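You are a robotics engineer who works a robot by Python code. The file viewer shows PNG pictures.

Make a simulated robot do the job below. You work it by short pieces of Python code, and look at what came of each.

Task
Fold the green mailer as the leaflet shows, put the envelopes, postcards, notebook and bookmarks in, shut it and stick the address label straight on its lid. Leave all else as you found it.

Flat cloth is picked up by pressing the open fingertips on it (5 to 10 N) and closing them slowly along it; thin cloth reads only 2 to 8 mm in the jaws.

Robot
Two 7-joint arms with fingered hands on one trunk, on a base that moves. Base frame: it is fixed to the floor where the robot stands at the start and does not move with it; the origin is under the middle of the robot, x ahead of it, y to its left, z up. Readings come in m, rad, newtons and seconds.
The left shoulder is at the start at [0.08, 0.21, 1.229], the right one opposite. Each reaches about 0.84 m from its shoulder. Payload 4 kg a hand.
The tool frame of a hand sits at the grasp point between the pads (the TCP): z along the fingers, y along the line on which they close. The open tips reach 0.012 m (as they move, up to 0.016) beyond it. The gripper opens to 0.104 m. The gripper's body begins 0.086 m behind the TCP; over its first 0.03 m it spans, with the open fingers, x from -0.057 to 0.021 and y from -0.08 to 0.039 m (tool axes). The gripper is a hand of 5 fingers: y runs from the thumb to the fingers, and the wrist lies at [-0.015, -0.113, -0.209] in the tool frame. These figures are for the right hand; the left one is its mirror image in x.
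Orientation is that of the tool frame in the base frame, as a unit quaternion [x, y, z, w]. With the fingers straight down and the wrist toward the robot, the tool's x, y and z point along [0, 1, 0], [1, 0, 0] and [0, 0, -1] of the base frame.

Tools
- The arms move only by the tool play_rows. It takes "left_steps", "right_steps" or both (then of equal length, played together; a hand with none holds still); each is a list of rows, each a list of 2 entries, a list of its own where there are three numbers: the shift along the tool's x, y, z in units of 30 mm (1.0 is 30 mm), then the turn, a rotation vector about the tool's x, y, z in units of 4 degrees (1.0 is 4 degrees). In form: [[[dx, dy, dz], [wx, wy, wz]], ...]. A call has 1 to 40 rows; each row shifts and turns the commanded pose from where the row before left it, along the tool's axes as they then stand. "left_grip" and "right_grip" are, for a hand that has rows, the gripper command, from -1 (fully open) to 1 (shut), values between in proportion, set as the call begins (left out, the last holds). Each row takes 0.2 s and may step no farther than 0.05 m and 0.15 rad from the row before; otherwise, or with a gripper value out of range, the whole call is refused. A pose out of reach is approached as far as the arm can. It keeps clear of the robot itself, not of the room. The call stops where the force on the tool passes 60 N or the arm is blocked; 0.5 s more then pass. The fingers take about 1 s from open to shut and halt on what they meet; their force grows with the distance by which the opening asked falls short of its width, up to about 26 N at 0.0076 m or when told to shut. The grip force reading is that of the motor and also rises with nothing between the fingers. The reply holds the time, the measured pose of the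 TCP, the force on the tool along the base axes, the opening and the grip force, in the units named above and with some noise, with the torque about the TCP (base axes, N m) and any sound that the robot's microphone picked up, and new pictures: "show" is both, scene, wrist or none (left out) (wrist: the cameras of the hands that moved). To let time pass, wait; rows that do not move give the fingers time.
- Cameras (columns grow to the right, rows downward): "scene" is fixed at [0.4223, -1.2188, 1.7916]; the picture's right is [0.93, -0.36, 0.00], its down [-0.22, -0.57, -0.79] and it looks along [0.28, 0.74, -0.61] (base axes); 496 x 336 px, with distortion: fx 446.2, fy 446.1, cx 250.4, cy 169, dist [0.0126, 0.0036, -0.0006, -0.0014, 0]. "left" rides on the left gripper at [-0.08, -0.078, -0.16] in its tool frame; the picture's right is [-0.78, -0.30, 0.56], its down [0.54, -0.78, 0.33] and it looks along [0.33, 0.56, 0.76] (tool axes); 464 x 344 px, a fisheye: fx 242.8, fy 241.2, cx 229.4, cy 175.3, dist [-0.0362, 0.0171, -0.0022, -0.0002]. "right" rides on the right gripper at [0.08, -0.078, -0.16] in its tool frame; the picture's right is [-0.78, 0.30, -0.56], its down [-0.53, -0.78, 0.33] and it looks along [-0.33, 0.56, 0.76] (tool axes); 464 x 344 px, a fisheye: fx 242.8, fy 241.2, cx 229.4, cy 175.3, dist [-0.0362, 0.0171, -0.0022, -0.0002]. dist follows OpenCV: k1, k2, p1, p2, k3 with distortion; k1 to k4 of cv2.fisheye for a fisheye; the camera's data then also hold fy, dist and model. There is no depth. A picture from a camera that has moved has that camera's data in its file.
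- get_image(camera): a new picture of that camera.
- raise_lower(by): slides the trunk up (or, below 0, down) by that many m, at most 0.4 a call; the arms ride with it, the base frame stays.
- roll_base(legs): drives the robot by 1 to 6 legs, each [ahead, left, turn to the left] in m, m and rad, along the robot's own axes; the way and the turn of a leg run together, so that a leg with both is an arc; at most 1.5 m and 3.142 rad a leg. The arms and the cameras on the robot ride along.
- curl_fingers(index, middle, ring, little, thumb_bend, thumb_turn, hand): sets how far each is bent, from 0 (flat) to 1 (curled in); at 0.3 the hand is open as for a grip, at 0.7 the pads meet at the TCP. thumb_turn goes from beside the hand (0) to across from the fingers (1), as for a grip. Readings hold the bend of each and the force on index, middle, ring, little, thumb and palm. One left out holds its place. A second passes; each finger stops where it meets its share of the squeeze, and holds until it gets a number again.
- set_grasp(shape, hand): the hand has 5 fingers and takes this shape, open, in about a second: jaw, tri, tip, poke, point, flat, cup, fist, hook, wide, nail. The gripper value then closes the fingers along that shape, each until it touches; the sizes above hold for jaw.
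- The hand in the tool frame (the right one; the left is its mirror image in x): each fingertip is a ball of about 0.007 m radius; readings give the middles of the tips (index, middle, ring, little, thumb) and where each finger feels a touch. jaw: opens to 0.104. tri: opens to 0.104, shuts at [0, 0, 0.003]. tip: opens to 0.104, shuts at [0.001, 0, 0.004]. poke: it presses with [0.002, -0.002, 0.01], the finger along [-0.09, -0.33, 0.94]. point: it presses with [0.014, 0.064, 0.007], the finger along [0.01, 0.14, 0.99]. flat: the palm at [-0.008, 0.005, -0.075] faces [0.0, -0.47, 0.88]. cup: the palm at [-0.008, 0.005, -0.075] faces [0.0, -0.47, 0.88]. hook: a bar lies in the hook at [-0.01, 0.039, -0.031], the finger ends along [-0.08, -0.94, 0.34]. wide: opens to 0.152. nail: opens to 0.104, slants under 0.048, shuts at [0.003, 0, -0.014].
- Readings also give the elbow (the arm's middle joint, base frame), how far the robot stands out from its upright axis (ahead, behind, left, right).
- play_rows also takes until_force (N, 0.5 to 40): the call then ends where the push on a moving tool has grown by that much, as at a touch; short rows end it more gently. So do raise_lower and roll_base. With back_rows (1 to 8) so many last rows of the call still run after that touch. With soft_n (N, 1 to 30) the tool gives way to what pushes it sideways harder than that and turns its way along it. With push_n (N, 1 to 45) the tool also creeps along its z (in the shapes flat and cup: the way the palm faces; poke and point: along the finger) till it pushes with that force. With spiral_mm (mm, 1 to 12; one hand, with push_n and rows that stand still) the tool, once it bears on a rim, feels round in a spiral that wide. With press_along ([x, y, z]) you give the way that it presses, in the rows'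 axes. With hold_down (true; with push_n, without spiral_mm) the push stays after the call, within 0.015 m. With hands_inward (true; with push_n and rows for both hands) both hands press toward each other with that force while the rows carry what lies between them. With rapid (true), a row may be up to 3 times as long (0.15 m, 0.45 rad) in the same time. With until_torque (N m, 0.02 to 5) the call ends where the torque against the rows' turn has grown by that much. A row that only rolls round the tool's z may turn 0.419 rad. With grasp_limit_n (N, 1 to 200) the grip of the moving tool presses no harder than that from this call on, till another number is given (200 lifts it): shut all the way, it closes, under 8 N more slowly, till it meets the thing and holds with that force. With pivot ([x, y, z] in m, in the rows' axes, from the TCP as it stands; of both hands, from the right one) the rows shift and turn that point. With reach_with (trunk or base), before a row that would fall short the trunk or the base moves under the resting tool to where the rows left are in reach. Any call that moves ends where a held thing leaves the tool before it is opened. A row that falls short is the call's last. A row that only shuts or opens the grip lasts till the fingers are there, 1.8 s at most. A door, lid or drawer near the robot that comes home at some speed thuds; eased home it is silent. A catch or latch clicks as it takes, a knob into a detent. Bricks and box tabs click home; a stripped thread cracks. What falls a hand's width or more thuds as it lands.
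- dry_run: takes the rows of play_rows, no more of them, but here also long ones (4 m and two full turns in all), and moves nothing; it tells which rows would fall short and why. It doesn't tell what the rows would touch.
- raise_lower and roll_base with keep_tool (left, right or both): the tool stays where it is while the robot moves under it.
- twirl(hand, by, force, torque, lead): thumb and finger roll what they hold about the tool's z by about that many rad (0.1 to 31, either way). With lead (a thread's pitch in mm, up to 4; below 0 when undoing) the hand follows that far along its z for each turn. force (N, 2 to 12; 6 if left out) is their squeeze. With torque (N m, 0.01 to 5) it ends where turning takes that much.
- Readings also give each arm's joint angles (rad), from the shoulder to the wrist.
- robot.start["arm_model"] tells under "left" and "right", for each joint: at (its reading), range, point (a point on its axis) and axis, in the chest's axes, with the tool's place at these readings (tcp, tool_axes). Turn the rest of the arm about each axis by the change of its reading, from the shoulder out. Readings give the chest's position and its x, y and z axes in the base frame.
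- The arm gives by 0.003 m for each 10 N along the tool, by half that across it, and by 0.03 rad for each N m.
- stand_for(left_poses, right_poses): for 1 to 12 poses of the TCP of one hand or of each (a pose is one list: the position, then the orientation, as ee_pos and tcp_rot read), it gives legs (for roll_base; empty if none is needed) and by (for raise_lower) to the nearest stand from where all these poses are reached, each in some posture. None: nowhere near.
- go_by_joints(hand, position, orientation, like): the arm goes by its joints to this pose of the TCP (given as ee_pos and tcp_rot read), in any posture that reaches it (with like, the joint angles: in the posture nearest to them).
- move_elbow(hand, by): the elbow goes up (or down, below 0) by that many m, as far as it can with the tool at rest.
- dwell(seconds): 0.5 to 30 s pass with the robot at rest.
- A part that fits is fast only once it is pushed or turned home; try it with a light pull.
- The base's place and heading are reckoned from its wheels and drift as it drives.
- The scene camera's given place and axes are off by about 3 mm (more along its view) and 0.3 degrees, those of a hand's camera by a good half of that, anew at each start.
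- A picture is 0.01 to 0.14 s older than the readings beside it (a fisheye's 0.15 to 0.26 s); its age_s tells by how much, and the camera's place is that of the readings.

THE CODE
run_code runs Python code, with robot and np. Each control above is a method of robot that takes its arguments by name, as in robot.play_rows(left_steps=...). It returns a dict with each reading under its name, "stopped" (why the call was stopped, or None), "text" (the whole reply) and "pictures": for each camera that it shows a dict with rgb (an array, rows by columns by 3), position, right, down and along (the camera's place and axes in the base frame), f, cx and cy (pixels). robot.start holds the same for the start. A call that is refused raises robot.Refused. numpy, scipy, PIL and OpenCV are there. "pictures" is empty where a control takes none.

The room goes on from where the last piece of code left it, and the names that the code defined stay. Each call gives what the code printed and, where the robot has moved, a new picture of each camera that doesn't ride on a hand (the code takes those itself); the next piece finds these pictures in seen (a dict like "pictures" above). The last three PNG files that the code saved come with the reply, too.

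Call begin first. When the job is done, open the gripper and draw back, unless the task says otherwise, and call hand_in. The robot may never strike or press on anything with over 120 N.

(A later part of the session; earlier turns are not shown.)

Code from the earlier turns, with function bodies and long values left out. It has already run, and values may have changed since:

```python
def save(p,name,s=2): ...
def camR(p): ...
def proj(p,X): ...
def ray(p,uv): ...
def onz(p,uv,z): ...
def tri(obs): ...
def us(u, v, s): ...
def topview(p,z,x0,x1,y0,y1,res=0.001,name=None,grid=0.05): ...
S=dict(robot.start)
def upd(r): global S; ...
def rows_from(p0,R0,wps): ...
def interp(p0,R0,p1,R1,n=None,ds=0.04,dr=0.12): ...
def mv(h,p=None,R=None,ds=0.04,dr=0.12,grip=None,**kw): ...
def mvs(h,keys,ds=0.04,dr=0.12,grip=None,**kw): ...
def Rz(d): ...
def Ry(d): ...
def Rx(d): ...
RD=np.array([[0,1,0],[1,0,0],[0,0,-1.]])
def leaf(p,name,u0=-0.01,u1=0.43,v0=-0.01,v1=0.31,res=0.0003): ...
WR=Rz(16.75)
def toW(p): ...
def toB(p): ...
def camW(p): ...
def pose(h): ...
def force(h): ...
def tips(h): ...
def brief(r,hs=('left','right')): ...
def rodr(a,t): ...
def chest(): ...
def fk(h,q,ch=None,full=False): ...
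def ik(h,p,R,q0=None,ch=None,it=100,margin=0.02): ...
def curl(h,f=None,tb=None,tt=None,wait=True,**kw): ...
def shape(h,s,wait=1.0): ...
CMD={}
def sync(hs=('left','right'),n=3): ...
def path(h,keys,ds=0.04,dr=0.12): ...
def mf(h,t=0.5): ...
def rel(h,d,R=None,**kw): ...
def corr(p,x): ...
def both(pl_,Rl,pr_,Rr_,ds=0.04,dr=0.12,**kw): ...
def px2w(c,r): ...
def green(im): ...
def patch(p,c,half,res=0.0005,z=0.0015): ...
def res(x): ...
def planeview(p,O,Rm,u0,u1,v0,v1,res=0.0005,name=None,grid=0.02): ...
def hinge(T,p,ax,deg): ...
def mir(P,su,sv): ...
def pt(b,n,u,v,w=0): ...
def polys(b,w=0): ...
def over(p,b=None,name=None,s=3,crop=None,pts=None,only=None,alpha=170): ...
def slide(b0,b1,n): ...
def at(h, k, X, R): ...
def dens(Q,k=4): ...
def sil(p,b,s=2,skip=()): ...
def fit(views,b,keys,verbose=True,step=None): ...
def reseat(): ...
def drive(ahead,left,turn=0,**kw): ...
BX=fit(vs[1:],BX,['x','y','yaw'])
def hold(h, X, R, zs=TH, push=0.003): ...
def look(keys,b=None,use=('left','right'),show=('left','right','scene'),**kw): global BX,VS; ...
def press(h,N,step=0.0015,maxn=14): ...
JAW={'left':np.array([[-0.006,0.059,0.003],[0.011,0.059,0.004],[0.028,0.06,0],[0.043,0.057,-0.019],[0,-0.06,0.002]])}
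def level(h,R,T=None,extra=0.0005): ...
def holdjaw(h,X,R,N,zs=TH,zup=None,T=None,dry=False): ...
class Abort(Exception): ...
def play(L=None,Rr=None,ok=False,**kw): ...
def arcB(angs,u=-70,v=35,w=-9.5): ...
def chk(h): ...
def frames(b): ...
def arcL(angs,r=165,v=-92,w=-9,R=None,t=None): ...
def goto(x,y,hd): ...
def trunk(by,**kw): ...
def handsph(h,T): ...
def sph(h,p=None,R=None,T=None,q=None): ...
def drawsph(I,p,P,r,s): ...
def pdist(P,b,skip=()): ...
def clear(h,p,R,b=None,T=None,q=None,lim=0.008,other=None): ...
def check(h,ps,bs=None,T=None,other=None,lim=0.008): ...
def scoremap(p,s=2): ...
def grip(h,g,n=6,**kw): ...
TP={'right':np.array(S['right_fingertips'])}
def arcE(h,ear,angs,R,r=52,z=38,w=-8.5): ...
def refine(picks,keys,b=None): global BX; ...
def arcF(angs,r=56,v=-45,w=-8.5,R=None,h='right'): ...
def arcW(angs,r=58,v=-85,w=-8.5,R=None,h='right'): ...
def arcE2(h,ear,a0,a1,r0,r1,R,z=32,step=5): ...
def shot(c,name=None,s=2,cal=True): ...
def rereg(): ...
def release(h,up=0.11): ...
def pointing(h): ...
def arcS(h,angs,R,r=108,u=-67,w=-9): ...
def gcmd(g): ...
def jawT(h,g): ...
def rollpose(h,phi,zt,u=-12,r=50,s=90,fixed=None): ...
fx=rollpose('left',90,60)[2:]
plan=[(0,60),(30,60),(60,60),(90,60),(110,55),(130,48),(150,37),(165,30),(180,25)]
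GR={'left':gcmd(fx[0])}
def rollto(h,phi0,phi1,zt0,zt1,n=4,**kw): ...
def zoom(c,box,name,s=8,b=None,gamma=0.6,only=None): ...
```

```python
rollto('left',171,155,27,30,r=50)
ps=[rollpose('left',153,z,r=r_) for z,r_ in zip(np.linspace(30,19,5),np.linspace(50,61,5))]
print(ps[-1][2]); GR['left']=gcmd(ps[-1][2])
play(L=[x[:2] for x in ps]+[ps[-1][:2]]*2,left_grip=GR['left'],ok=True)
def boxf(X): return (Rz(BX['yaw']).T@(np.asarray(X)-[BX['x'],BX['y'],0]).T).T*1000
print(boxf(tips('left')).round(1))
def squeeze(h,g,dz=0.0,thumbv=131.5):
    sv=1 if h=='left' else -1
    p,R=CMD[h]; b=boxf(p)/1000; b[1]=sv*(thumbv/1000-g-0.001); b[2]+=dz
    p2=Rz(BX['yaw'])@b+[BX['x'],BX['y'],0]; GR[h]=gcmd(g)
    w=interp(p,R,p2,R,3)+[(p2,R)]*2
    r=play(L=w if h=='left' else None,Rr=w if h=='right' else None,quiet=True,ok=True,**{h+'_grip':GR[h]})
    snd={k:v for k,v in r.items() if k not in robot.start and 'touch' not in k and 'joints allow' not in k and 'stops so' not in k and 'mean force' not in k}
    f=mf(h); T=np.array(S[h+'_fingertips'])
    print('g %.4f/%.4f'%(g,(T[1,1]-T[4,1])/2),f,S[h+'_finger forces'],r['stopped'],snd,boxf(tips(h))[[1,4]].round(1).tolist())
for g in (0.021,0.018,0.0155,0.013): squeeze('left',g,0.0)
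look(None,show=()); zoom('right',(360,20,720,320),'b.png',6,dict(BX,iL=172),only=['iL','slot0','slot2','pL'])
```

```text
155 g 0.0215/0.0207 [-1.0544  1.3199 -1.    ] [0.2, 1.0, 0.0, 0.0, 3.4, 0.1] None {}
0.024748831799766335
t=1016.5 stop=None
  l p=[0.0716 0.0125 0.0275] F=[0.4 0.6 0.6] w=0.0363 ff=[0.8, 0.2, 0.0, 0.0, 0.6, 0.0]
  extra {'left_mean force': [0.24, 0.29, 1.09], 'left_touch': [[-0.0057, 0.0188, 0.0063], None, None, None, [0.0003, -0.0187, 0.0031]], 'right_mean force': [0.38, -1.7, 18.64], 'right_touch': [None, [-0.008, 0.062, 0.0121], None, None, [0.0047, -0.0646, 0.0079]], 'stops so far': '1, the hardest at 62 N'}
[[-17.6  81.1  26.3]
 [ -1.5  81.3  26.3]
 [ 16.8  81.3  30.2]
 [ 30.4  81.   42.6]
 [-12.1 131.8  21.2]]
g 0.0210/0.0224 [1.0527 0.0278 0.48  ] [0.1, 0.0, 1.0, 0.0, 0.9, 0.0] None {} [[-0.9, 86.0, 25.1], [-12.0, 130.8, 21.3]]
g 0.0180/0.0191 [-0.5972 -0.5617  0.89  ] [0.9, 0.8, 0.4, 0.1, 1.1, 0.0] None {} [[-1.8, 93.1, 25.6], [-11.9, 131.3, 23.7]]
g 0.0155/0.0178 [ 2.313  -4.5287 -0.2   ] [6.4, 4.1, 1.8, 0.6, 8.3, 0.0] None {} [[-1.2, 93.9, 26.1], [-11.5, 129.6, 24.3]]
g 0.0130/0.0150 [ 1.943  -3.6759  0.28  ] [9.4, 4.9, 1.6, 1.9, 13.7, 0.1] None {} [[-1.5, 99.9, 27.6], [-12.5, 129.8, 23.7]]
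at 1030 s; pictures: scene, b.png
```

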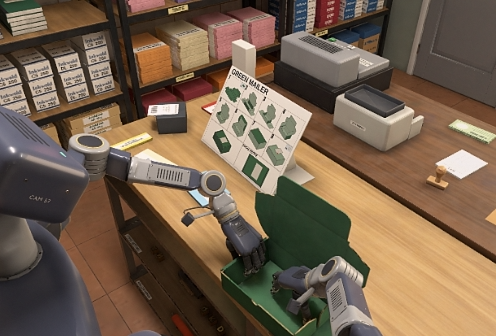

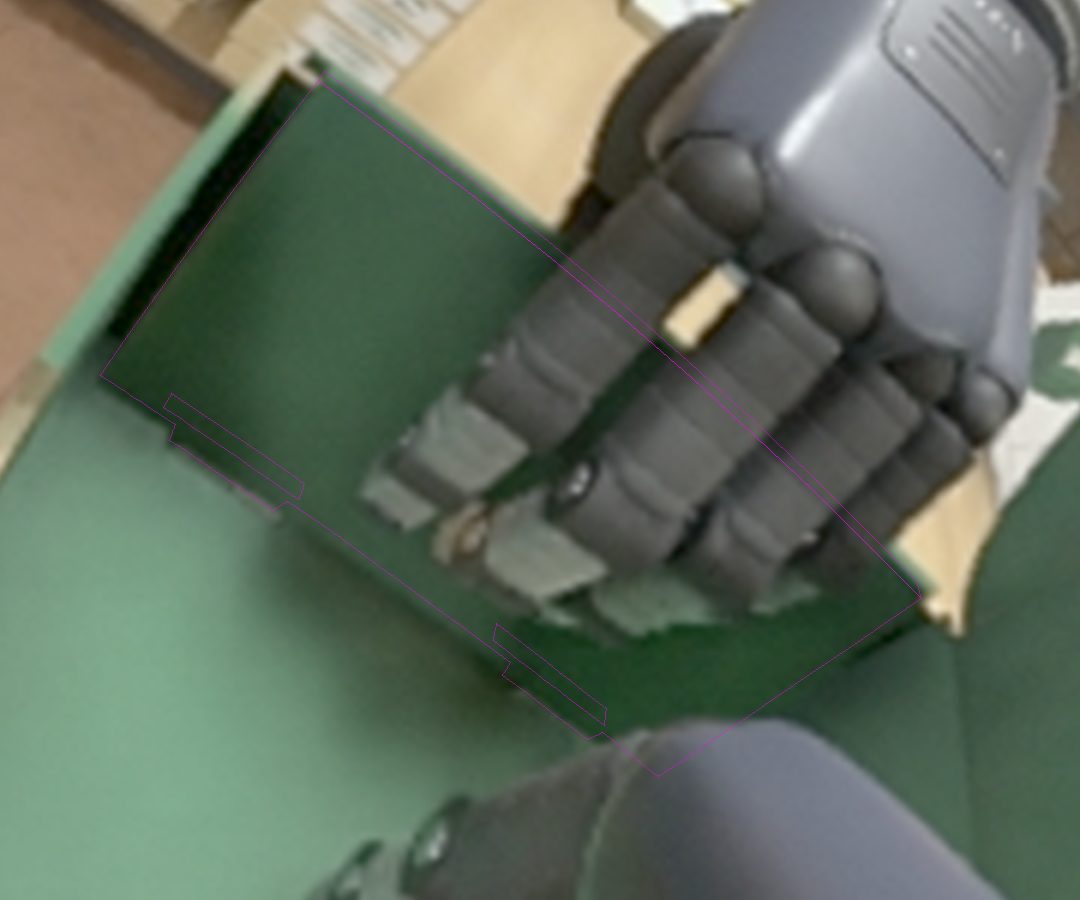

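```python
for g in (0.011,0.009,0.007): squeeze('left',g,0.0,thumbv=129.5 if g>0.01 else 127.5+ (g-0.007)*500)
look(None,show=()); zoom('right',(360,20,720,320),'b.png',6,dict(BX,iL=180),only=['iL','slot0','slot2','pL'])
```

```text
g 0.0110/0.0120 [-1.028  -2.4789  0.66  ] [5.3, 3.1, 1.0, 2.1, 9.3, 0.0] None {} [[-0.9, 104.6, 27.0], [-10.9, 128.6, 24.6]]
g 0.0090/0.0097 [-1.1145  0.4607 -1.5   ] [3.1, 1.9, 0.9, 2.8, 9.0, 0.0] None {} [[-2.1, 110.0, 26.9], [-11.5, 129.4, 25.1]]
g 0.0070/0.0094 [ 1.0988 -1.9703  0.16  ] [9.8, 6.3, 3.0, 5.4, 22.2, 0.0] None {} [[-3.0, 110.7, 26.8], [-11.5, 129.5, 24.8]]
at 1041 s; pictures: scene, b.png
```

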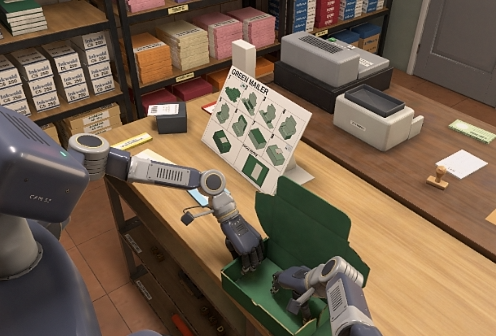

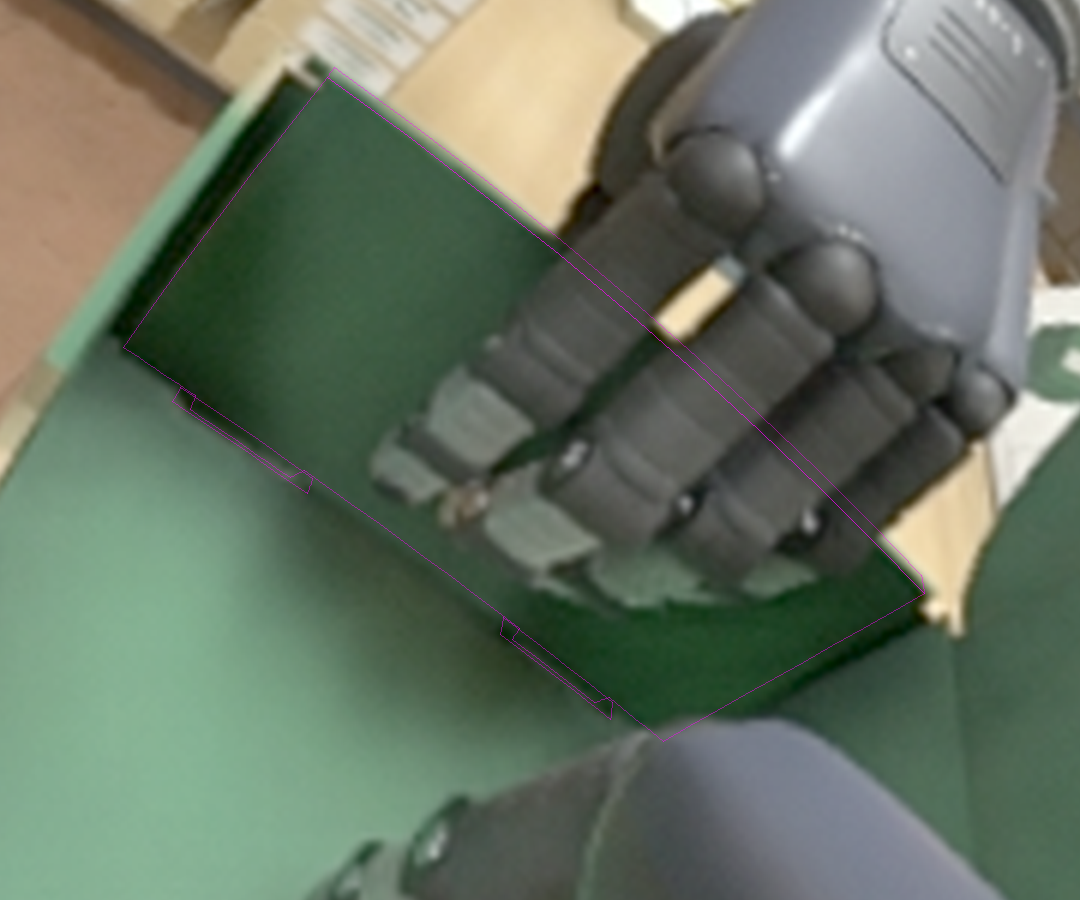

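```python
LOG=[]
_upd=upd
def upd(r):
    _upd(r)
    for line in r['text'].split('\n'):
        if any(w in line.lower() for w in ('sound','click','thud','crack','heard','microph')): print('SOUND',r.get('t'),line)
    return r
r=grip('left',gcmd(0.028),ok=True); print(r['text'])
rel('left',[0,0,0.085],ds=0.01,ok=True); chk('left')
look(None,dict(BX,iL=180,sL=90),show=('left','right')); zoom('right',(360,20,720,320),'b.png',6)
```

```text
SOUND 1045.1 heard: click, click
t: 1045.1
left_ee_pos: [0.6858, -0.515, 0.8884]
left_tcp_rot: [0.982, 0.181, 0.01, 0.051]
left_ft_force: [0.9, 0.2, -0.3]
left_mean force: [0.46, -0.44, -0.42]
left_torque: [0.02, 0.03, 0.0]
left_width: 0.0425
left_gripper_force: 0.2
left_shape: jaw
left_bend: [0.54, 0.54, 0.54, 0.54, 0.54, 1.0]
left_finger forces: [0.0, 0.1, 0.1, 0.1, 0.0, 0.1]
left_fingertips: [[-0.0055, 0.028, 0.0045], [0.0117, 0.0278, 0.0029], [0.027, 0.0286, -0.0004], [0.0418, 0.0305, -0.0118], [-0.0001, -0.0287, 0.0028]]
left_joint angles: [0.712, 1.375, -1.85, 1.29, 2.222, -0.908, -1.319]
left_elbow: [0.3822, -0.2868, 1.1746]
right_ee_pos: [0.7535, -0.655, 0.8728]
right_tcp_rot: [-0.143, 0.99, 0.014, 0.001]
right_ft_force: [0.6, -1.7, 19.4]
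right_mean force: [-0.49, -1.03, 18.98]
right_torque: [0.23, 0.0, 0.06]
right_width: 0.0928
right_gripper_force: 0.1
right_shape: jaw
right_bend: [0.31, 0.3, 0.3, 0.31, 0.38, 0.97]
right_finger forces: [0.0, 11.3, 0.0, 0.1, 7.7, 0.1]
right_fingertips: [[0.0064, 0.0565, 0.0032], [-0.0107, 0.0593, 0.0039], [-0.028, 0.0591, -0.0001], [-0.0431, 0.0569, -0.019], [0.0004, -0.0575, 0.0014]]
right_touch: [-, [-0.0089, 0.062, 0.0111], -, -, [0.0039, -0.0634, 0.0076]]
right_joint angles: [0.527, 1.429, -1.943, 1.236, 2.217, -0.766, -1.157]
right_elbow: [0.6891, -1.0196, 1.1973]
left joints allow a turn about the tool's z of: [2.094, -0.873]
trunk travel left (down, up): [-0.606, 0.234]
robot x, y, heading: [0.2518, -0.7775, 0.355]
stands out: [0.578, 0.27, 0.485, 0.449]
chest position: [0.2525, -0.7802, 1.2313]
chest axes: [[0.938, 0.3467, -0.0012], [-0.3467, 0.938, -0.0002], [0.001, 0.0006, 1.0]]
heard: click, click
stops so far: 1, the hardest at 62 N
t=1047.7 stop=None
  l p=[0.0705 0.0243 0.1136] F=[-0.2  0.7  0.5] w=0.0425 ff=[0.0, 0.0, 0.0, 0.1, 0.0, 0.1]
  extra {'right_touch': [None, [-0.0088, 0.0621, 0.0107], None, None, [0.0037, -0.064, 0.0081]], 'stops so far': '1, the hardest at 62 N'}
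at 1050 s; pictures: scene, l.png, r.png, b.png
```

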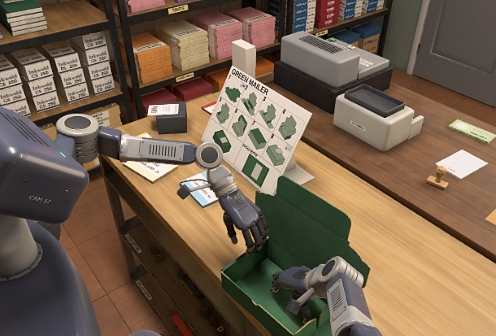

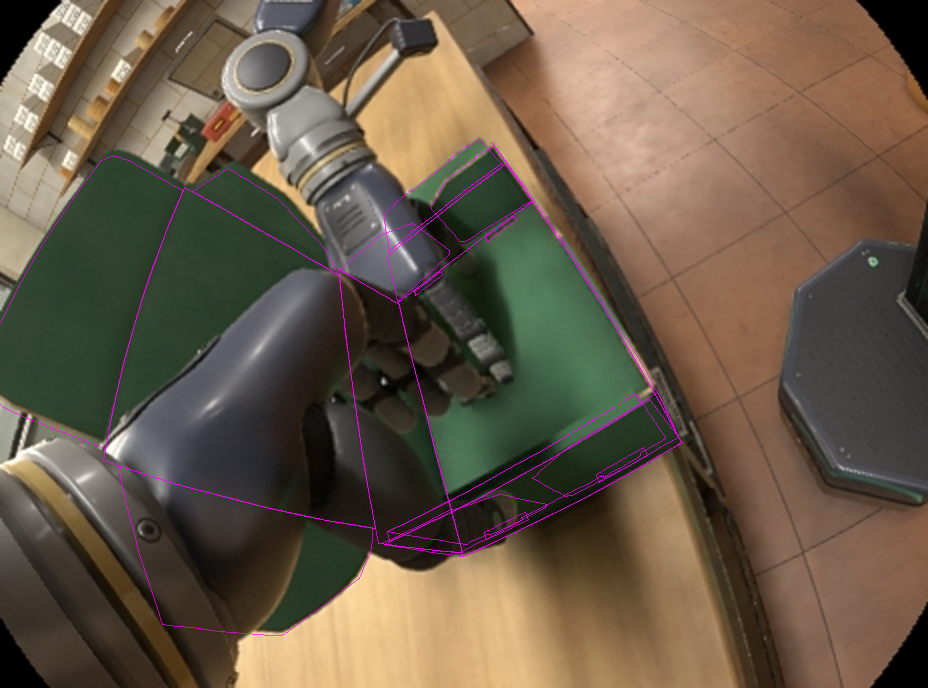

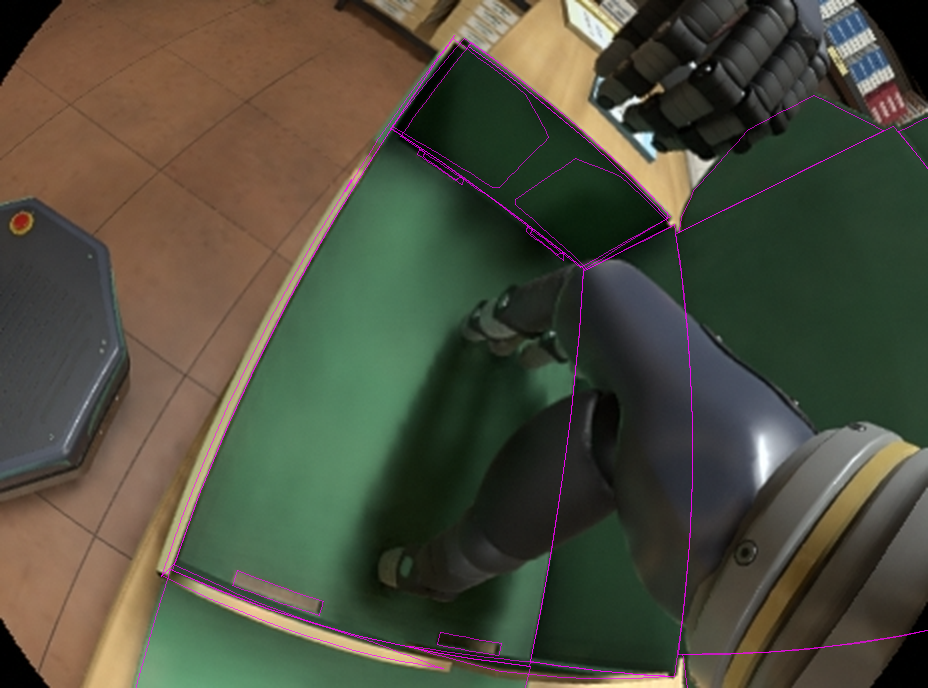

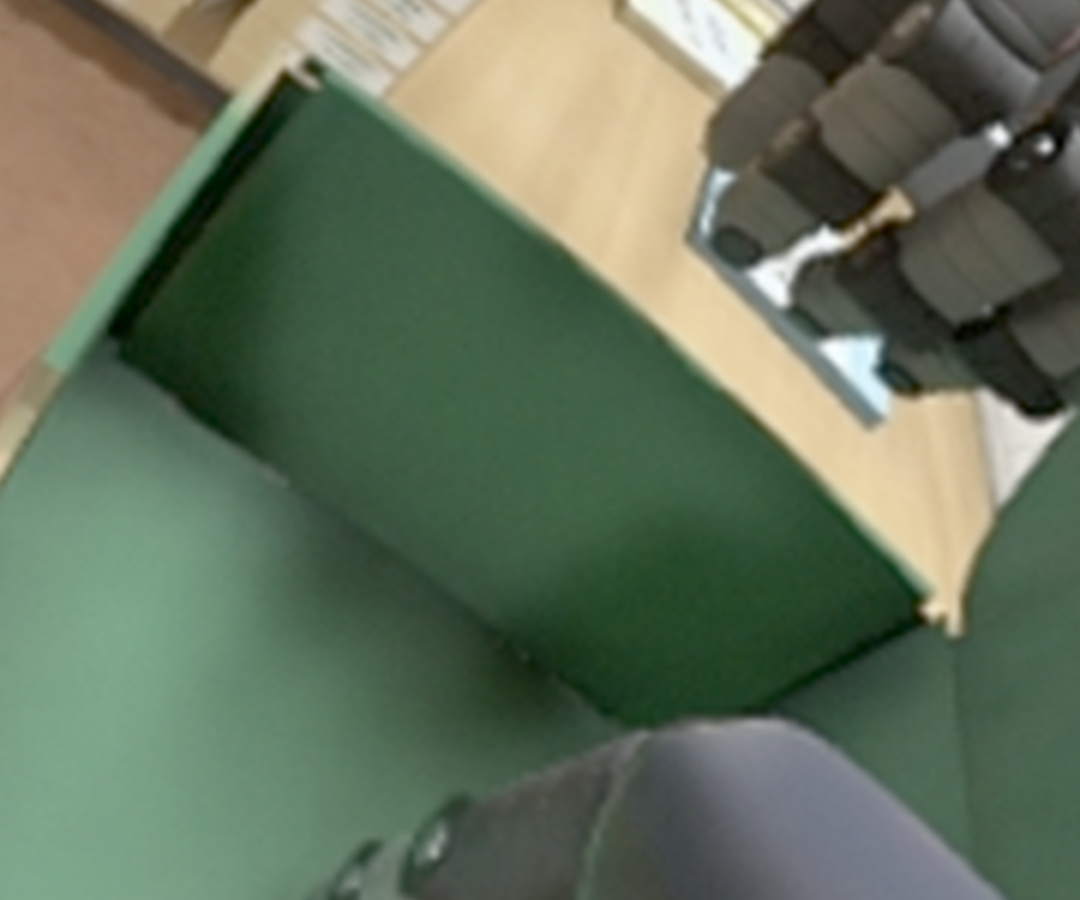

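```python
BX.update(iL=180,sL=90,F=86)
mv('left',[0.03,0.10,0.16],Rz(-60)@RD,grip=-1,quiet=True)
release('right',0.12)
a=pt(BX,'base',88,-225)
mv('right',np.r_[pt(BX,'base',0,-225)[:2],0.12],Rz(50)@RD,quiet=True)
shape('right','poke',2.5); print(S['right_bend'])
Rp=Rz(35)@RD
mv('right',np.r_[a[:2],0.06],Rp,quiet=True); chk('right')
look(['x','y','yaw'],use=('left','right'),show=('left','right'))
a=pt(BX,'base',88,-225)
mv('right',np.r_[a[:2],0.02],quiet=True); mv('right',np.r_[a[:2],0.0],ds=0.002,until_force=1.5)
```

```text
resync right [-0.0008  0.0011 -0.0029]
[0.71, 0.93, 0.95, 0.96, 1.0, 1.0]
resync right [-0.0015 -0.0022  0.0015]
{'x': 0.0925, 'y': -0.0939, 'yaw': 5.8}
t=1074.2 stop=stopped in row 7 (right hand): the force on the tool changed by as much as was asked; the commanded pose now lies on the row's line, as far along as the tool got
  r p=[ 0.2045 -0.3072  0.0102] F=[-0.  -0.5  0.3] w=0.0001 ff=[0.1, 0.0, 0.0, 0.1, 0.1, 0.0]
  extra {'stops so far': '1, the hardest at 62 N', 'stopped in row 7 (right hand)': "the force on the tool changed by as much as was asked; the commanded pose now lies on the row's line, as far along as the tool got"}
at 1075 s; pictures: scene, l.png, r.png
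```

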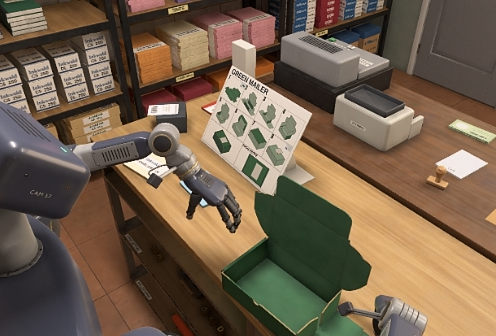

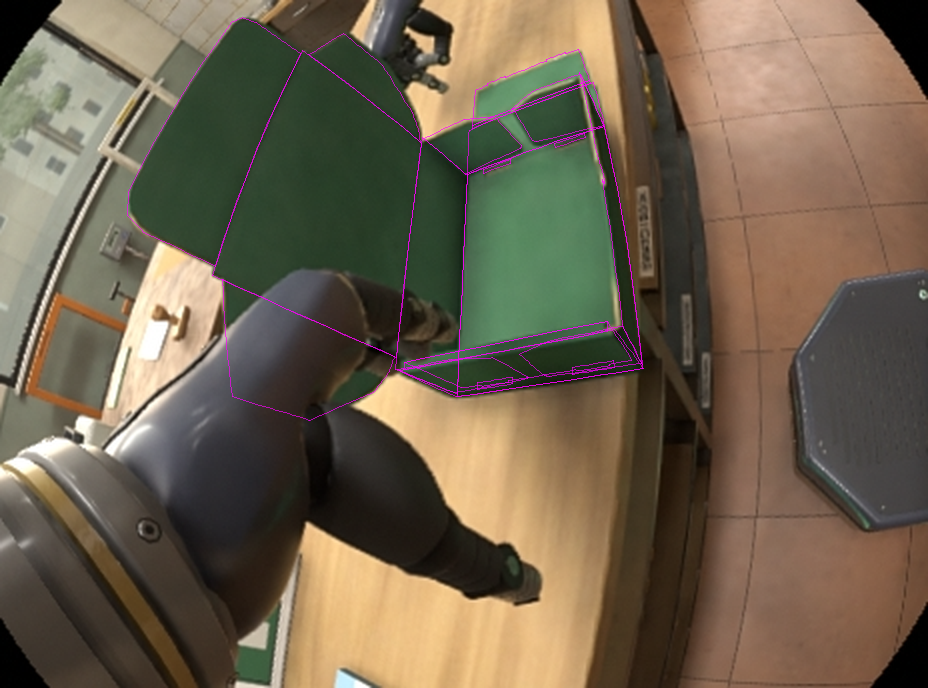

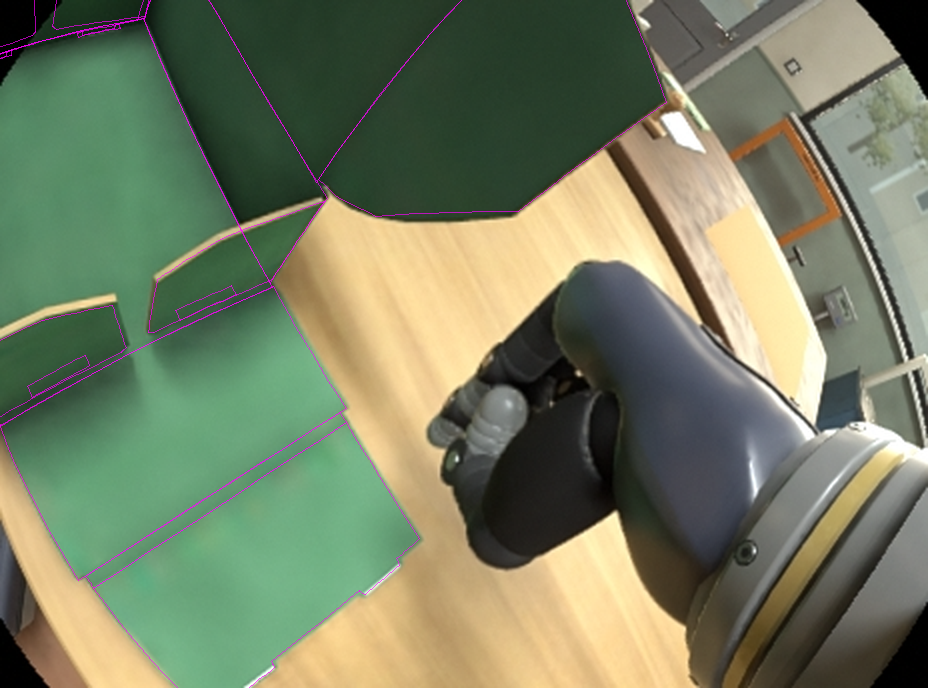

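```python
rel('right',[0,0,-0.0005],quiet=True)
mv('right',[0.146,CMD['right'][0][1]-0.004,CMD['right'][0][2]],ds=0.004)
rel('right',[0.004,0,0.0],quiet=True); rel('right',[0,-0.01,0.07],quiet=True); chk('right')
look(['x','y','yaw'],dict(BX,x=0.08,yaw=-3),use=('left','right'),show=('left','right'))
print(pt(BX,'iR',-72,-235),pt(BX,'base',-77,122),pt(BX,'base',-77,-122))
```

```text
t=1078.5 stop=None
  r p=[ 0.1462 -0.312   0.0105] F=[0.3 0.4 1.8] w=0.0001 ff=[1.3, 0.0, 0.1, 0.0, 0.0, 0.1]
  extra {'right_touch': [[0.0045, -0.0016, 0.0089], None, None, None, None], 'stops so far': '1, the hardest at 62 N'}
{'x': 0.0772, 'y': -0.0877, 'yaw': -2.8}
[-0.0061 -0.319   0.0014] [0.0062 0.0379 0.0014] [-0.0056 -0.2058  0.0014]
at 1081 s; pictures: scene, l.png, r.png
```

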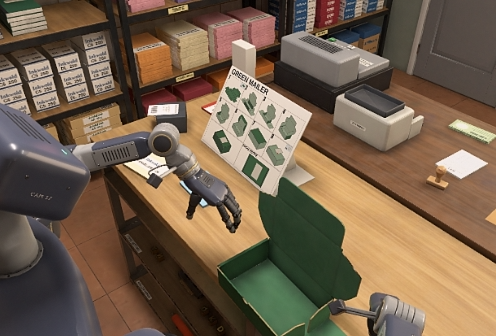

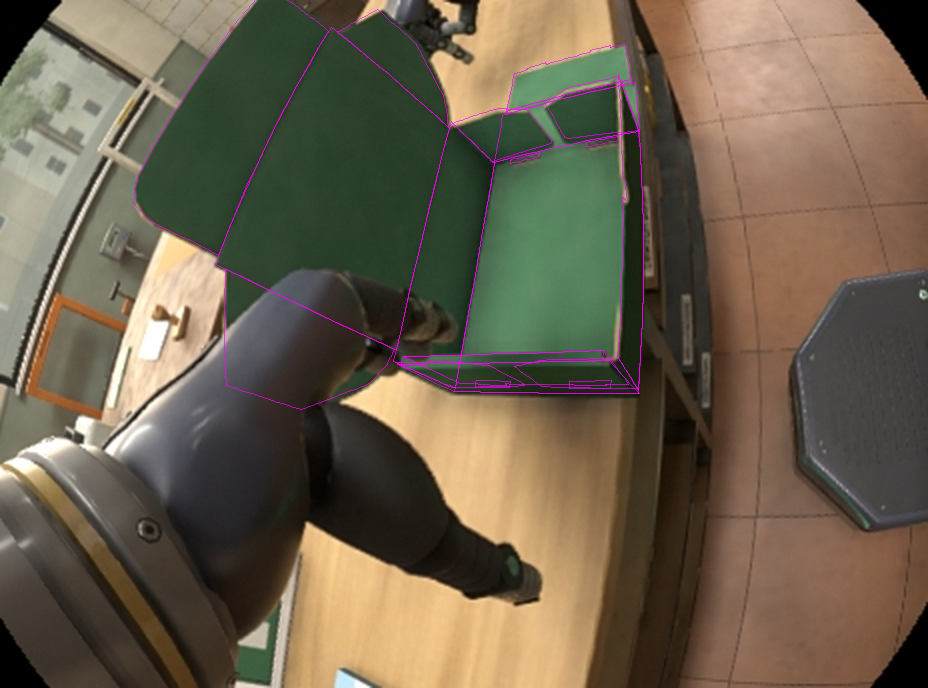

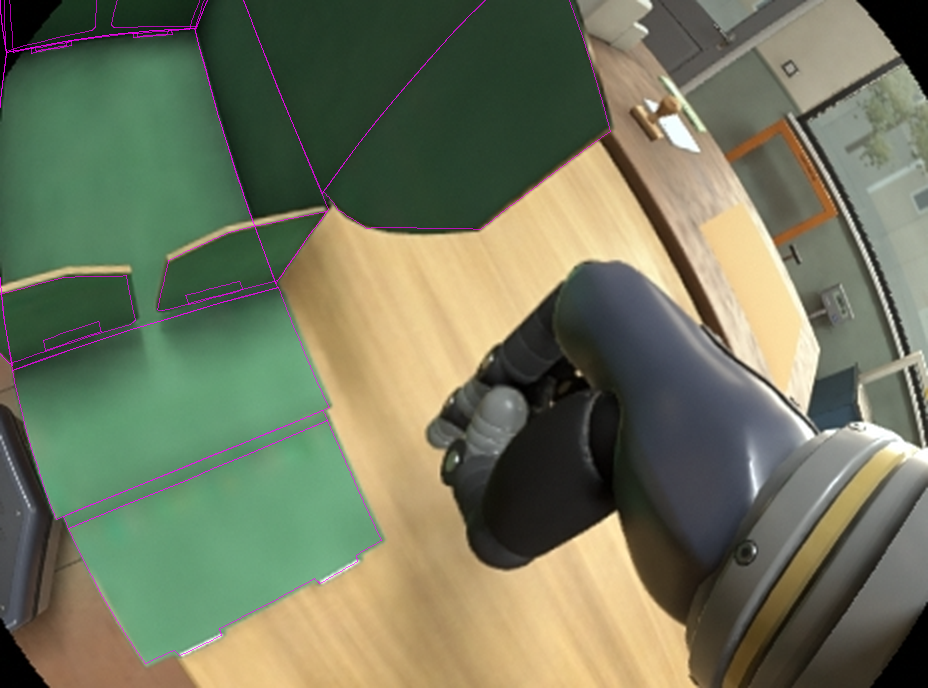

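```python
print(onz(VS['right'],us(181,659,2),0),onz(VS['right'],us(196,684,2),0))
RL=level('left',Rz(BX['yaw']-85)@RD); XL=pt(BX,'base',0,28)
print(clear('left',np.r_[XL[:2],0.02],RL,T=JAW['left']))
holdjaw('left',XL,RL,18,zup=0.13)
mv('right',[0.06,-0.38,0.10],Rz(45)@RD,quiet=True)
pointing('right')
RS=Rz(BX['yaw']+45)@Ry(-25)@RD
k0=arcS('right',[-5],RS,u=-66)[0]; print(k0[0]+RS@TP['right'][0])
keys=[(k0[0]+[-0.04,-0.03,0.12],RS),(k0[0]+[-0.04,-0.03,0.0],RS),k0]
angs=[0,10,20,40,60,90]
ps=arcS('right',angs[:3],RS,u=-66)+arcS('right',angs[3:],RS,u=-50)
check('right',keys+ps,[BX]*3+[dict(BX,sR=a) for a in angs],T=TP['right'],other=sph('left'))
r=mvs('right',keys+ps,dry=True)
look(['x','y','yaw'],use=('left','right'),show=('left','right'))
```

```text
[ 0.0103 -0.3622  0.    ] [ 0.0088 -0.3765  0.    ]
base:th=6 base:f1=8
press left [ 0.0788 -0.0598  0.0113] [-3.1089  2.4395 18.68  ] [0.0, 10.4, 0.1, 0.0, 8.6, 0.0]
[0.01, 1.0, 1.0, 1.0, 0.98, 0.87]
[ 0.0002 -0.3136 -0.017 ]
0 ik 0.039 
1 ik 0.027 
2 ik 0.002 iR:f0=8
3 ik 0.002 iR:f0=-1
4 ik 0.003 iR:f0=0
5 ik 0.003 iR:f0=1
6  iR:f0=1
7  iR:f0=1
8  iR:f0=1
every row is in reach
right fingertips at the last pose, as now bent (base frame): [[0.707, -0.76, 0.971], [0.67, -0.863, 0.956], [0.681, -0.875, 0.961], [0.69, -0.883, 0.964], [0.671, -0.808, 0.945]]
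{'x': 0.0771, 'y': -0.0865, 'yaw': -2.9}
at 1103 s; pictures: scene, l.png, r.png
```

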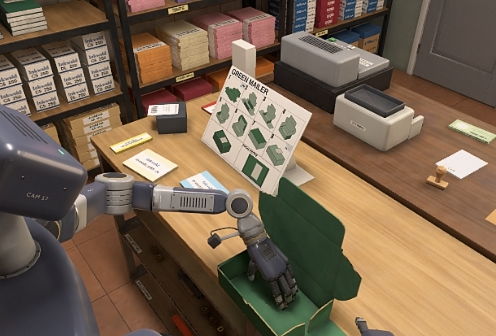

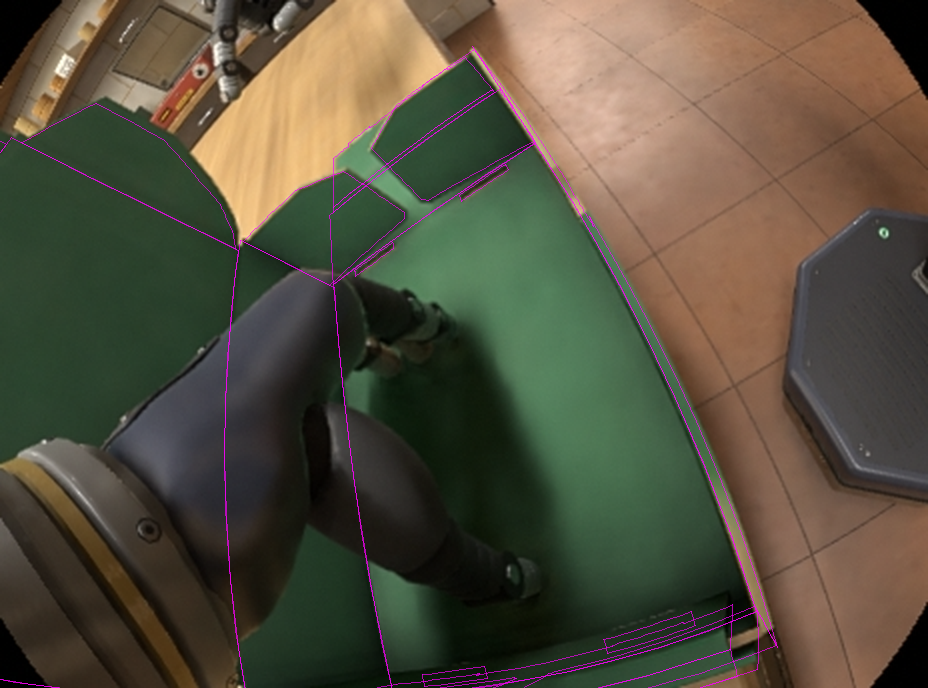

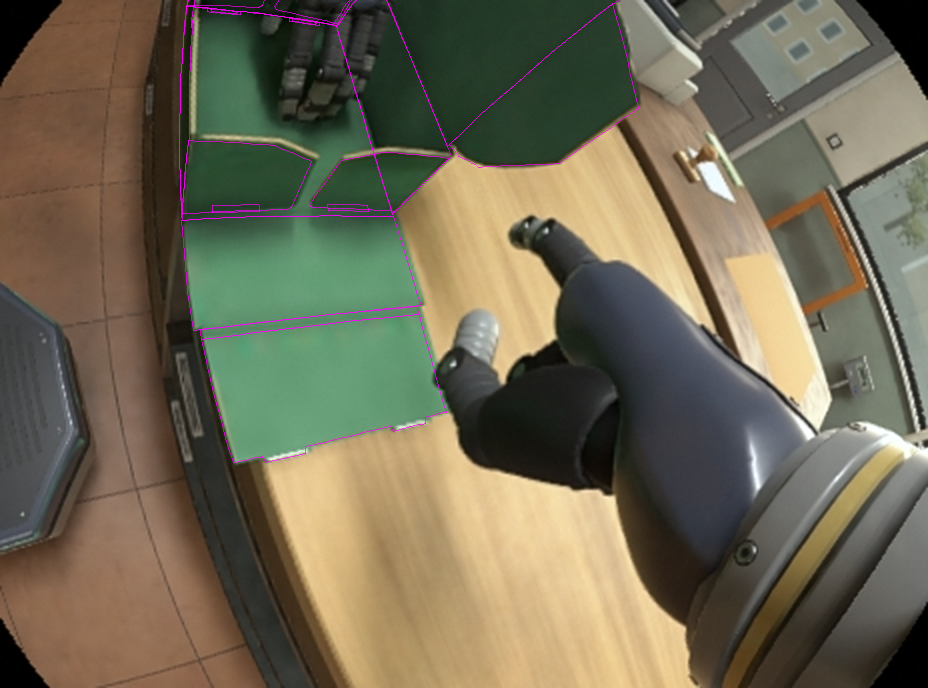

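```python
print(onz(VS['right'],us(263,465,2),0))
XE=0.012
RS=Rz(BX['yaw']+52)@Ry(-25)@RD
k0=arcS('right',[-5],RS,u=-67)[0]
keys=[(k0[0]+[-0.035,-0.03,0.12],RS),(k0[0]+[-0.035,-0.03,0.0],RS),k0]
ps=arcS('right',angs[:3],RS,u=-66)+arcS('right',angs[3:],RS,u=-50)
check('right',keys+ps,[BX]*3+[dict(BX,sR=a) for a in angs],T=TP['right'],other=sph('left'))
r=mvs('right',keys+ps,dry=True); assert 'every row' in r['text']
mvs('right',keys[:2],ds=0.03,quiet=True); chk('right'); print(toW(S['right_elbow']))
mv('right',*k0,ds=0.008); print(tips('right')[0])
play(Rr=arcS('right',np.arange(-3,10,2),RS,u=-67)+arcS('right',[12,15,18,21],RS,u=-64)); print(mf('right'))
look(None,dict(BX,sR=19,iR=4),show=('left','right'))
```

```text
[ 0.0087 -0.3599  0.    ]
0 ik 0.018 
1 ik 0.001 
2  table:f0=6 iR:f0=8
3  iR:f0=-1 table:f0=5
4  iR:f0=0
5  iR:f0=1
6  iR:f0=1
7  iR:f0=1
8  iR:f0=1
every row is in reach
right fingertips at the last pose, as now bent (base frame): [[0.706, -0.759, 0.971], [0.682, -0.865, 0.957], [0.694, -0.876, 0.961], [0.704, -0.883, 0.964], [0.676, -0.811, 0.945]]
[-0.3378 -0.2994  0.0727]
t=1112.2 stop=None
  r p=[-0.0434 -0.3763 -0.0794] F=[0.1 0.9 0.2] w=0.0509 ff=[0.0, 0.0, 0.0, 0.0, 0.1, 0.0]
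  extra {'left_touch': [None, [0.0085, 0.0618, 0.0105], None, None, [-0.0032, -0.065, 0.0075]], 'stops so far': '1, the hardest at 62 N'}
[-0.0029 -0.3105 -0.0163]
t=1115.2 stop=None
  r p=[-0.04   -0.3731 -0.0296] F=[ 0.1 -0.4 -0.7] w=0.0509 ff=[1.2, 0.0, 0.0, 0.0, 0.1, 0.0]
  extra {'left_touch': [None, [0.0094, 0.0625, 0.0119], None, None, [-0.0032, -0.0649, 0.0077]], 'right_touch': [[0.0133, 0.0902, -0.0416], None, None, None, None], 'stops so far': '1, the hardest at 62 N'}
[-0.4171 -0.4489 -0.65  ]
at 1118 s; pictures: scene, l.png, r.png
```

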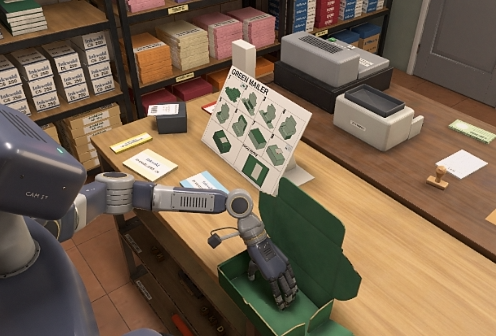

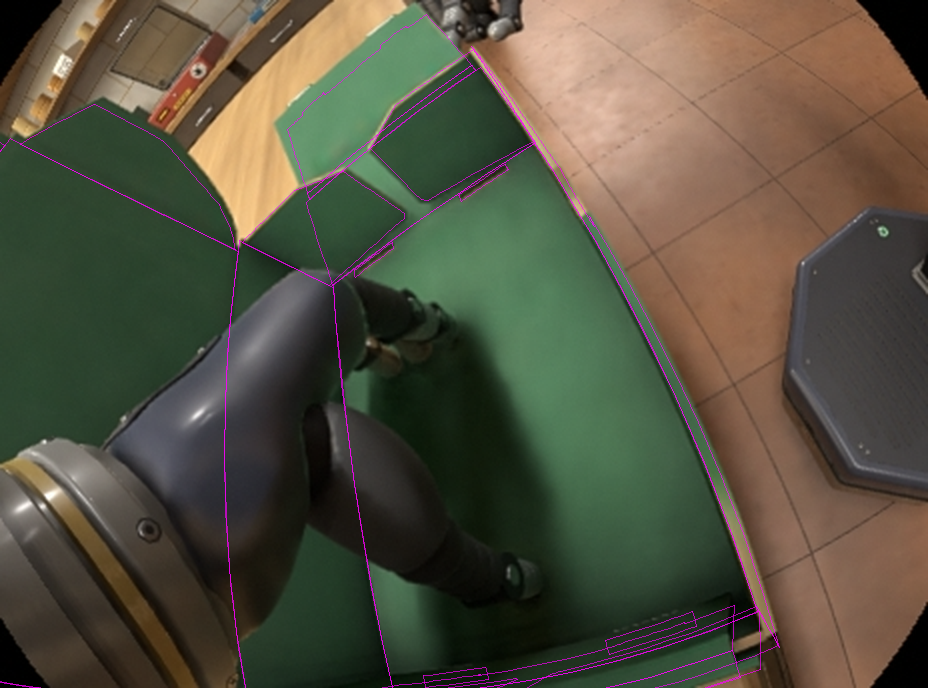

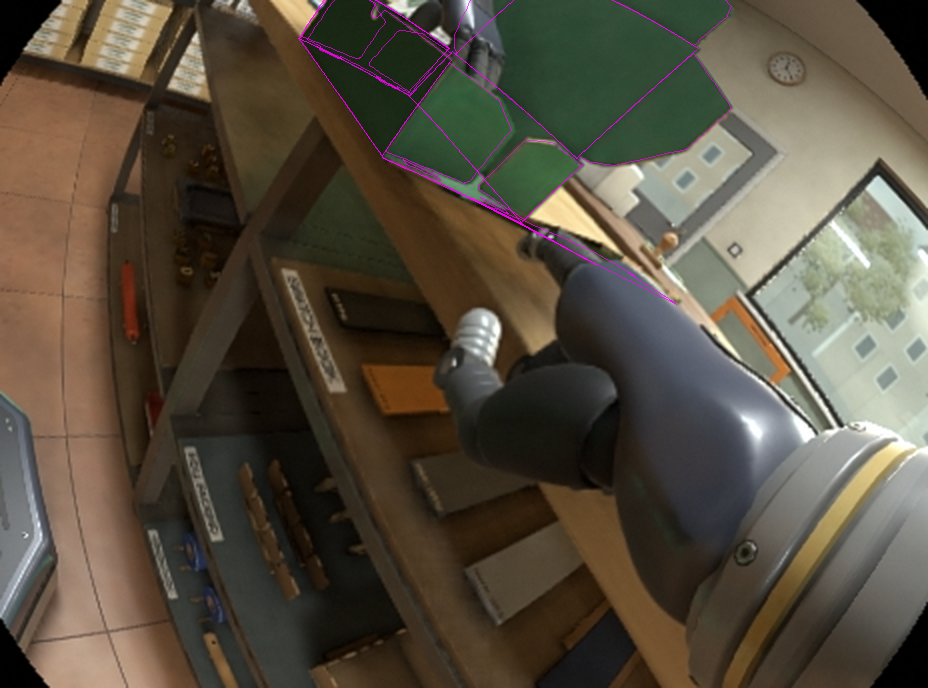

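```python
ps=[arcS('right',[a],RS,u=u)[0] for a,u in zip(np.arange(24,61,3),np.linspace(-62,-40,13))]
play(Rr=ps,quiet=True); print(mf('right'))
RS2=Rz(BX['yaw']+58)@Ry(-20)@RD
ps=[arcS('right',[a],R_,u=-35)[0] for a,(p_,R_) in zip(np.arange(63,94,3),interp(np.zeros(3),RS,np.zeros(3),RS2,11))]
play(Rr=ps); print(mf('right'))
look(None,dict(BX,sR=90,iR=10),show=()); over(VS['left'],BX,'a.png',2)
play(Rr=[arcS('right',[a],RS2,u=-35)[0] for a in np.arange(88,54,-5)],quiet=True); rel('right',[0,-0.04,0.04],quiet=True)
r=upd(robot.move_elbow(hand='right',by=0.2)); print(toW(S['right_elbow'])); chk('right')
shape('right','jaw',1.5)
look(['sR'],dict(BX,sR=67,iR=0),use=('left','right'),show=('right',))
fx=rollpose('right',90,60)[2:]
k0=rollpose('right',0,60,s=50,fixed=fx)[:2]
keys=[(CMD['right'][0]+[0.0,-0.03,0.01],CMD['right'][1]),(k0[0]+[-0.02,-0.02,0.02],k0[1]),k0]
check('right',path('right',keys,ds=0.03,dr=0.2),T=jawT('right',fx[0]))
ps=[rollpose('right',0,60,s=s,fixed=fx)[:2] for s in np.arange(54,91,4)]+[rollpose('right',a,60,fixed=fx)[:2] for a in np.arange(5,91,5)]
r=mvs('right',keys+ps[::4]+[rollpose('right',130,48)[:2],rollpose('right',180,20,r=58)[:2]],dry=True)
for phi,zt in plan:
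    p,R,g,pitch=rollpose('right',phi,zt,fixed=fx if phi<90 else None); print(phi,clear('right',p,R,dict(BX,sR=90,iR=phi),jawT('right',g),other=sph('left')))
```

```text
[ 0.2089 -0.9714 -0.21  ]
t=1127.1 stop=None
  r p=[-0.002  -0.2836  0.0554] F=[-0.3 -2.1  0.6] w=0.0503 ff=[1.8, 0.1, 0.0, 0.1, 0.1, 0.1]
  extra {'left_touch': [None, [0.0097, 0.0622, 0.0113], None, None, [-0.0032, -0.064, 0.0076]], 'right_touch': [[0.0189, 0.1029, -0.0231], None, None, None, None], 'stops so far': '1, the hardest at 62 N'}
[-0.1902 -0.632   0.67  ]
[-0.386  -0.5908  0.2892]
{'sR': 63.1}
0  
1  
2  
3  
4  
5  
6  iR:f1=5
every row is in reach
right fingertips at the last pose, as now bent (base frame): [[0.721, -0.684, 0.87], [0.738, -0.679, 0.868], [0.753, -0.675, 0.872], [0.768, -0.669, 0.891], [0.755, -0.795, 0.894]]
0 iR:f1=-4 iR:f0=-0 iR:f2=-0 iR:f3=5
30 iR:f1=0 iR:f0=1 iR:f2=3
60 iR:f1=0 iR:f0=1 iR:f2=4
90 iR:f1=0 eFR:th=1 sR:th=1 iR:f0=1 iR:f2=4 pR:th=6
110 eFR:th=-0 iR:f1=0 sR:th=0 iR:f0=1 iR:f2=3 pR:th=6
130 eFR:th=-0 sR:th=-0 iR:f1=0 iR:f0=1 iR:f2=3 pR:th=5
150 eFR:th=-0 sR:th=-0 iR:f1=0 iR:f0=1 iR:f2=2 pR:th=7
165 eFR:th=-1 sR:th=-0 iR:f1=0 iR:f0=0 iR:f2=1 iR:f3=7
180 eFR:th=-1 sR:th=-0 iR:f1=0 iR:f0=0 iR:f2=0 iR:f3=4 eBR:f2=5
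at 1144 s; pictures: scene, a.png, r.png
```

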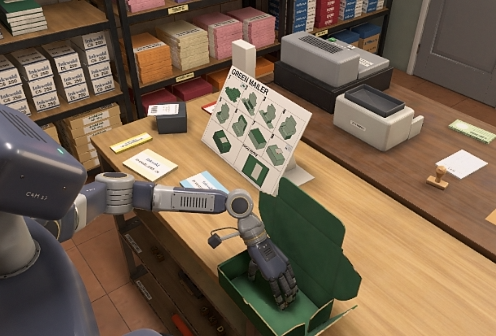

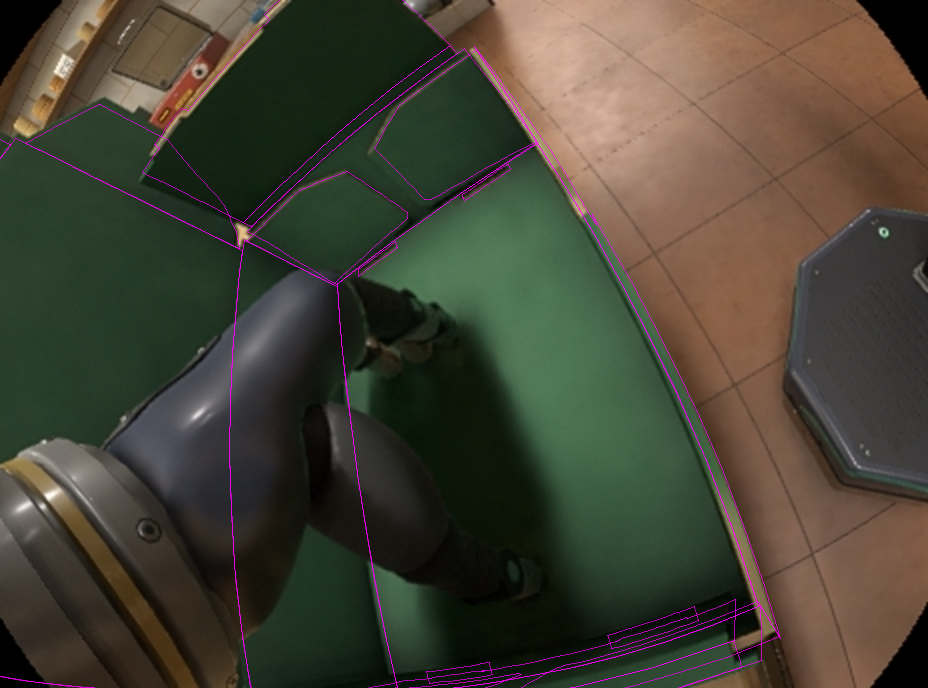

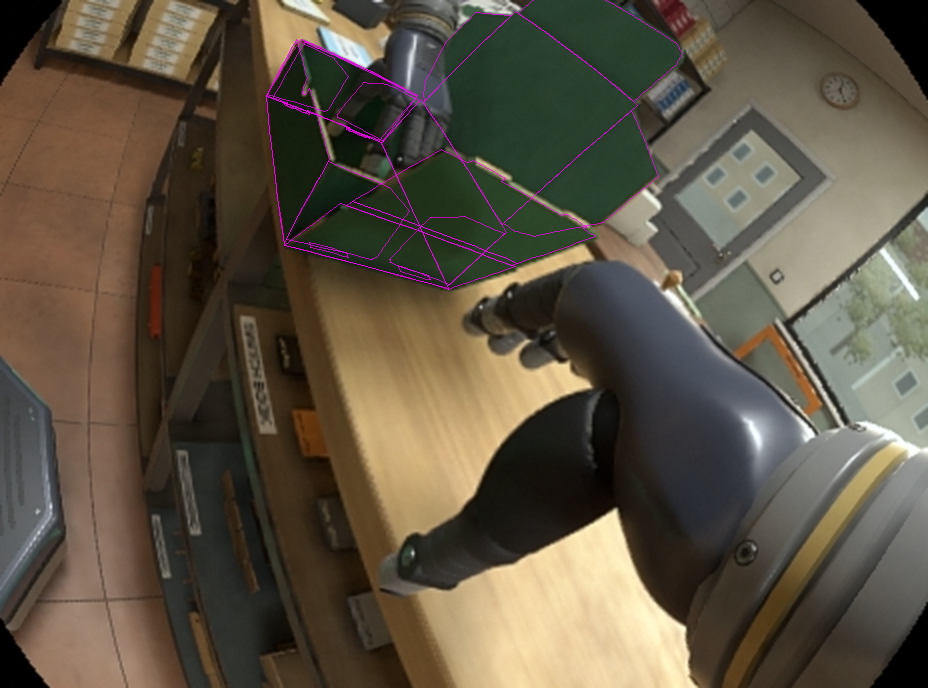

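```python
k0=rollpose('right',0,60,s=46,fixed=fx)[:2]
keys=[(CMD['right'][0]+[0.0,-0.03,0.01],CMD['right'][1]),(k0[0]+[-0.02,-0.02,0.02],k0[1]),k0]
ps=[rollpose('right',0,60,s=s,fixed=fx)[:2] for s in np.arange(50,91,4)]+[rollpose('right',a,60,fixed=fx)[:2] for a in np.arange(5,91,5)]
GR['right']=gcmd(fx[0])
mvs('right',keys,ds=0.025,grip=GR['right'],quiet=True); chk('right'); print(toW(S['right_elbow']))
play(Rr=ps); print(mf('right'),WR.T@S['left_mean force'])
rollto('right',90,110,60,55); rollto('right',110,120,55,52); r=rollto('right',120,130,52,48)
look(None,dict(BX,sR=90,iR=130),show=('left','right'))
```

```text
[-0.2335 -0.5793  0.2759]
t=1155.5 stop=None
  r p=[ 0.0607 -0.1865  0.0789] F=[ 0.4 -1.   2.6] w=0.0532 ff=[0.0, 2.1, 0.1, 0.0, 0.0, 0.0]
  extra {'left_touch': [None, [0.0101, 0.0628, 0.0109], None, None, [-0.0027, -0.064, 0.0086]], 'right_touch': [None, [-0.0093, 0.0335, 0.0118], None, None, None], 'stops so far': '1, the hardest at 62 N'}
[ 0.1774 -0.8679  1.41  ] [-0.8928  0.9893 18.23  ]
110 g 0.0321/0.0336 [0.0116 0.1427 1.72  ] [0.1, 1.6, 0.0, 0.1, 0.0, 0.0] None {}
120 g 0.0306/0.0307 [ 0.2714 -0.7291  1.52  ] [0.3, 1.2, 0.0, 0.0, 1.5, 0.0] None {}
130 g 0.0287/0.0292 [ 0.0417 -0.4512  2.73  ] [0.0, 2.2, 0.0, 0.0, 0.6, 0.0] None {}
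at 1166 s; pictures: scene, l.png, r.png
```

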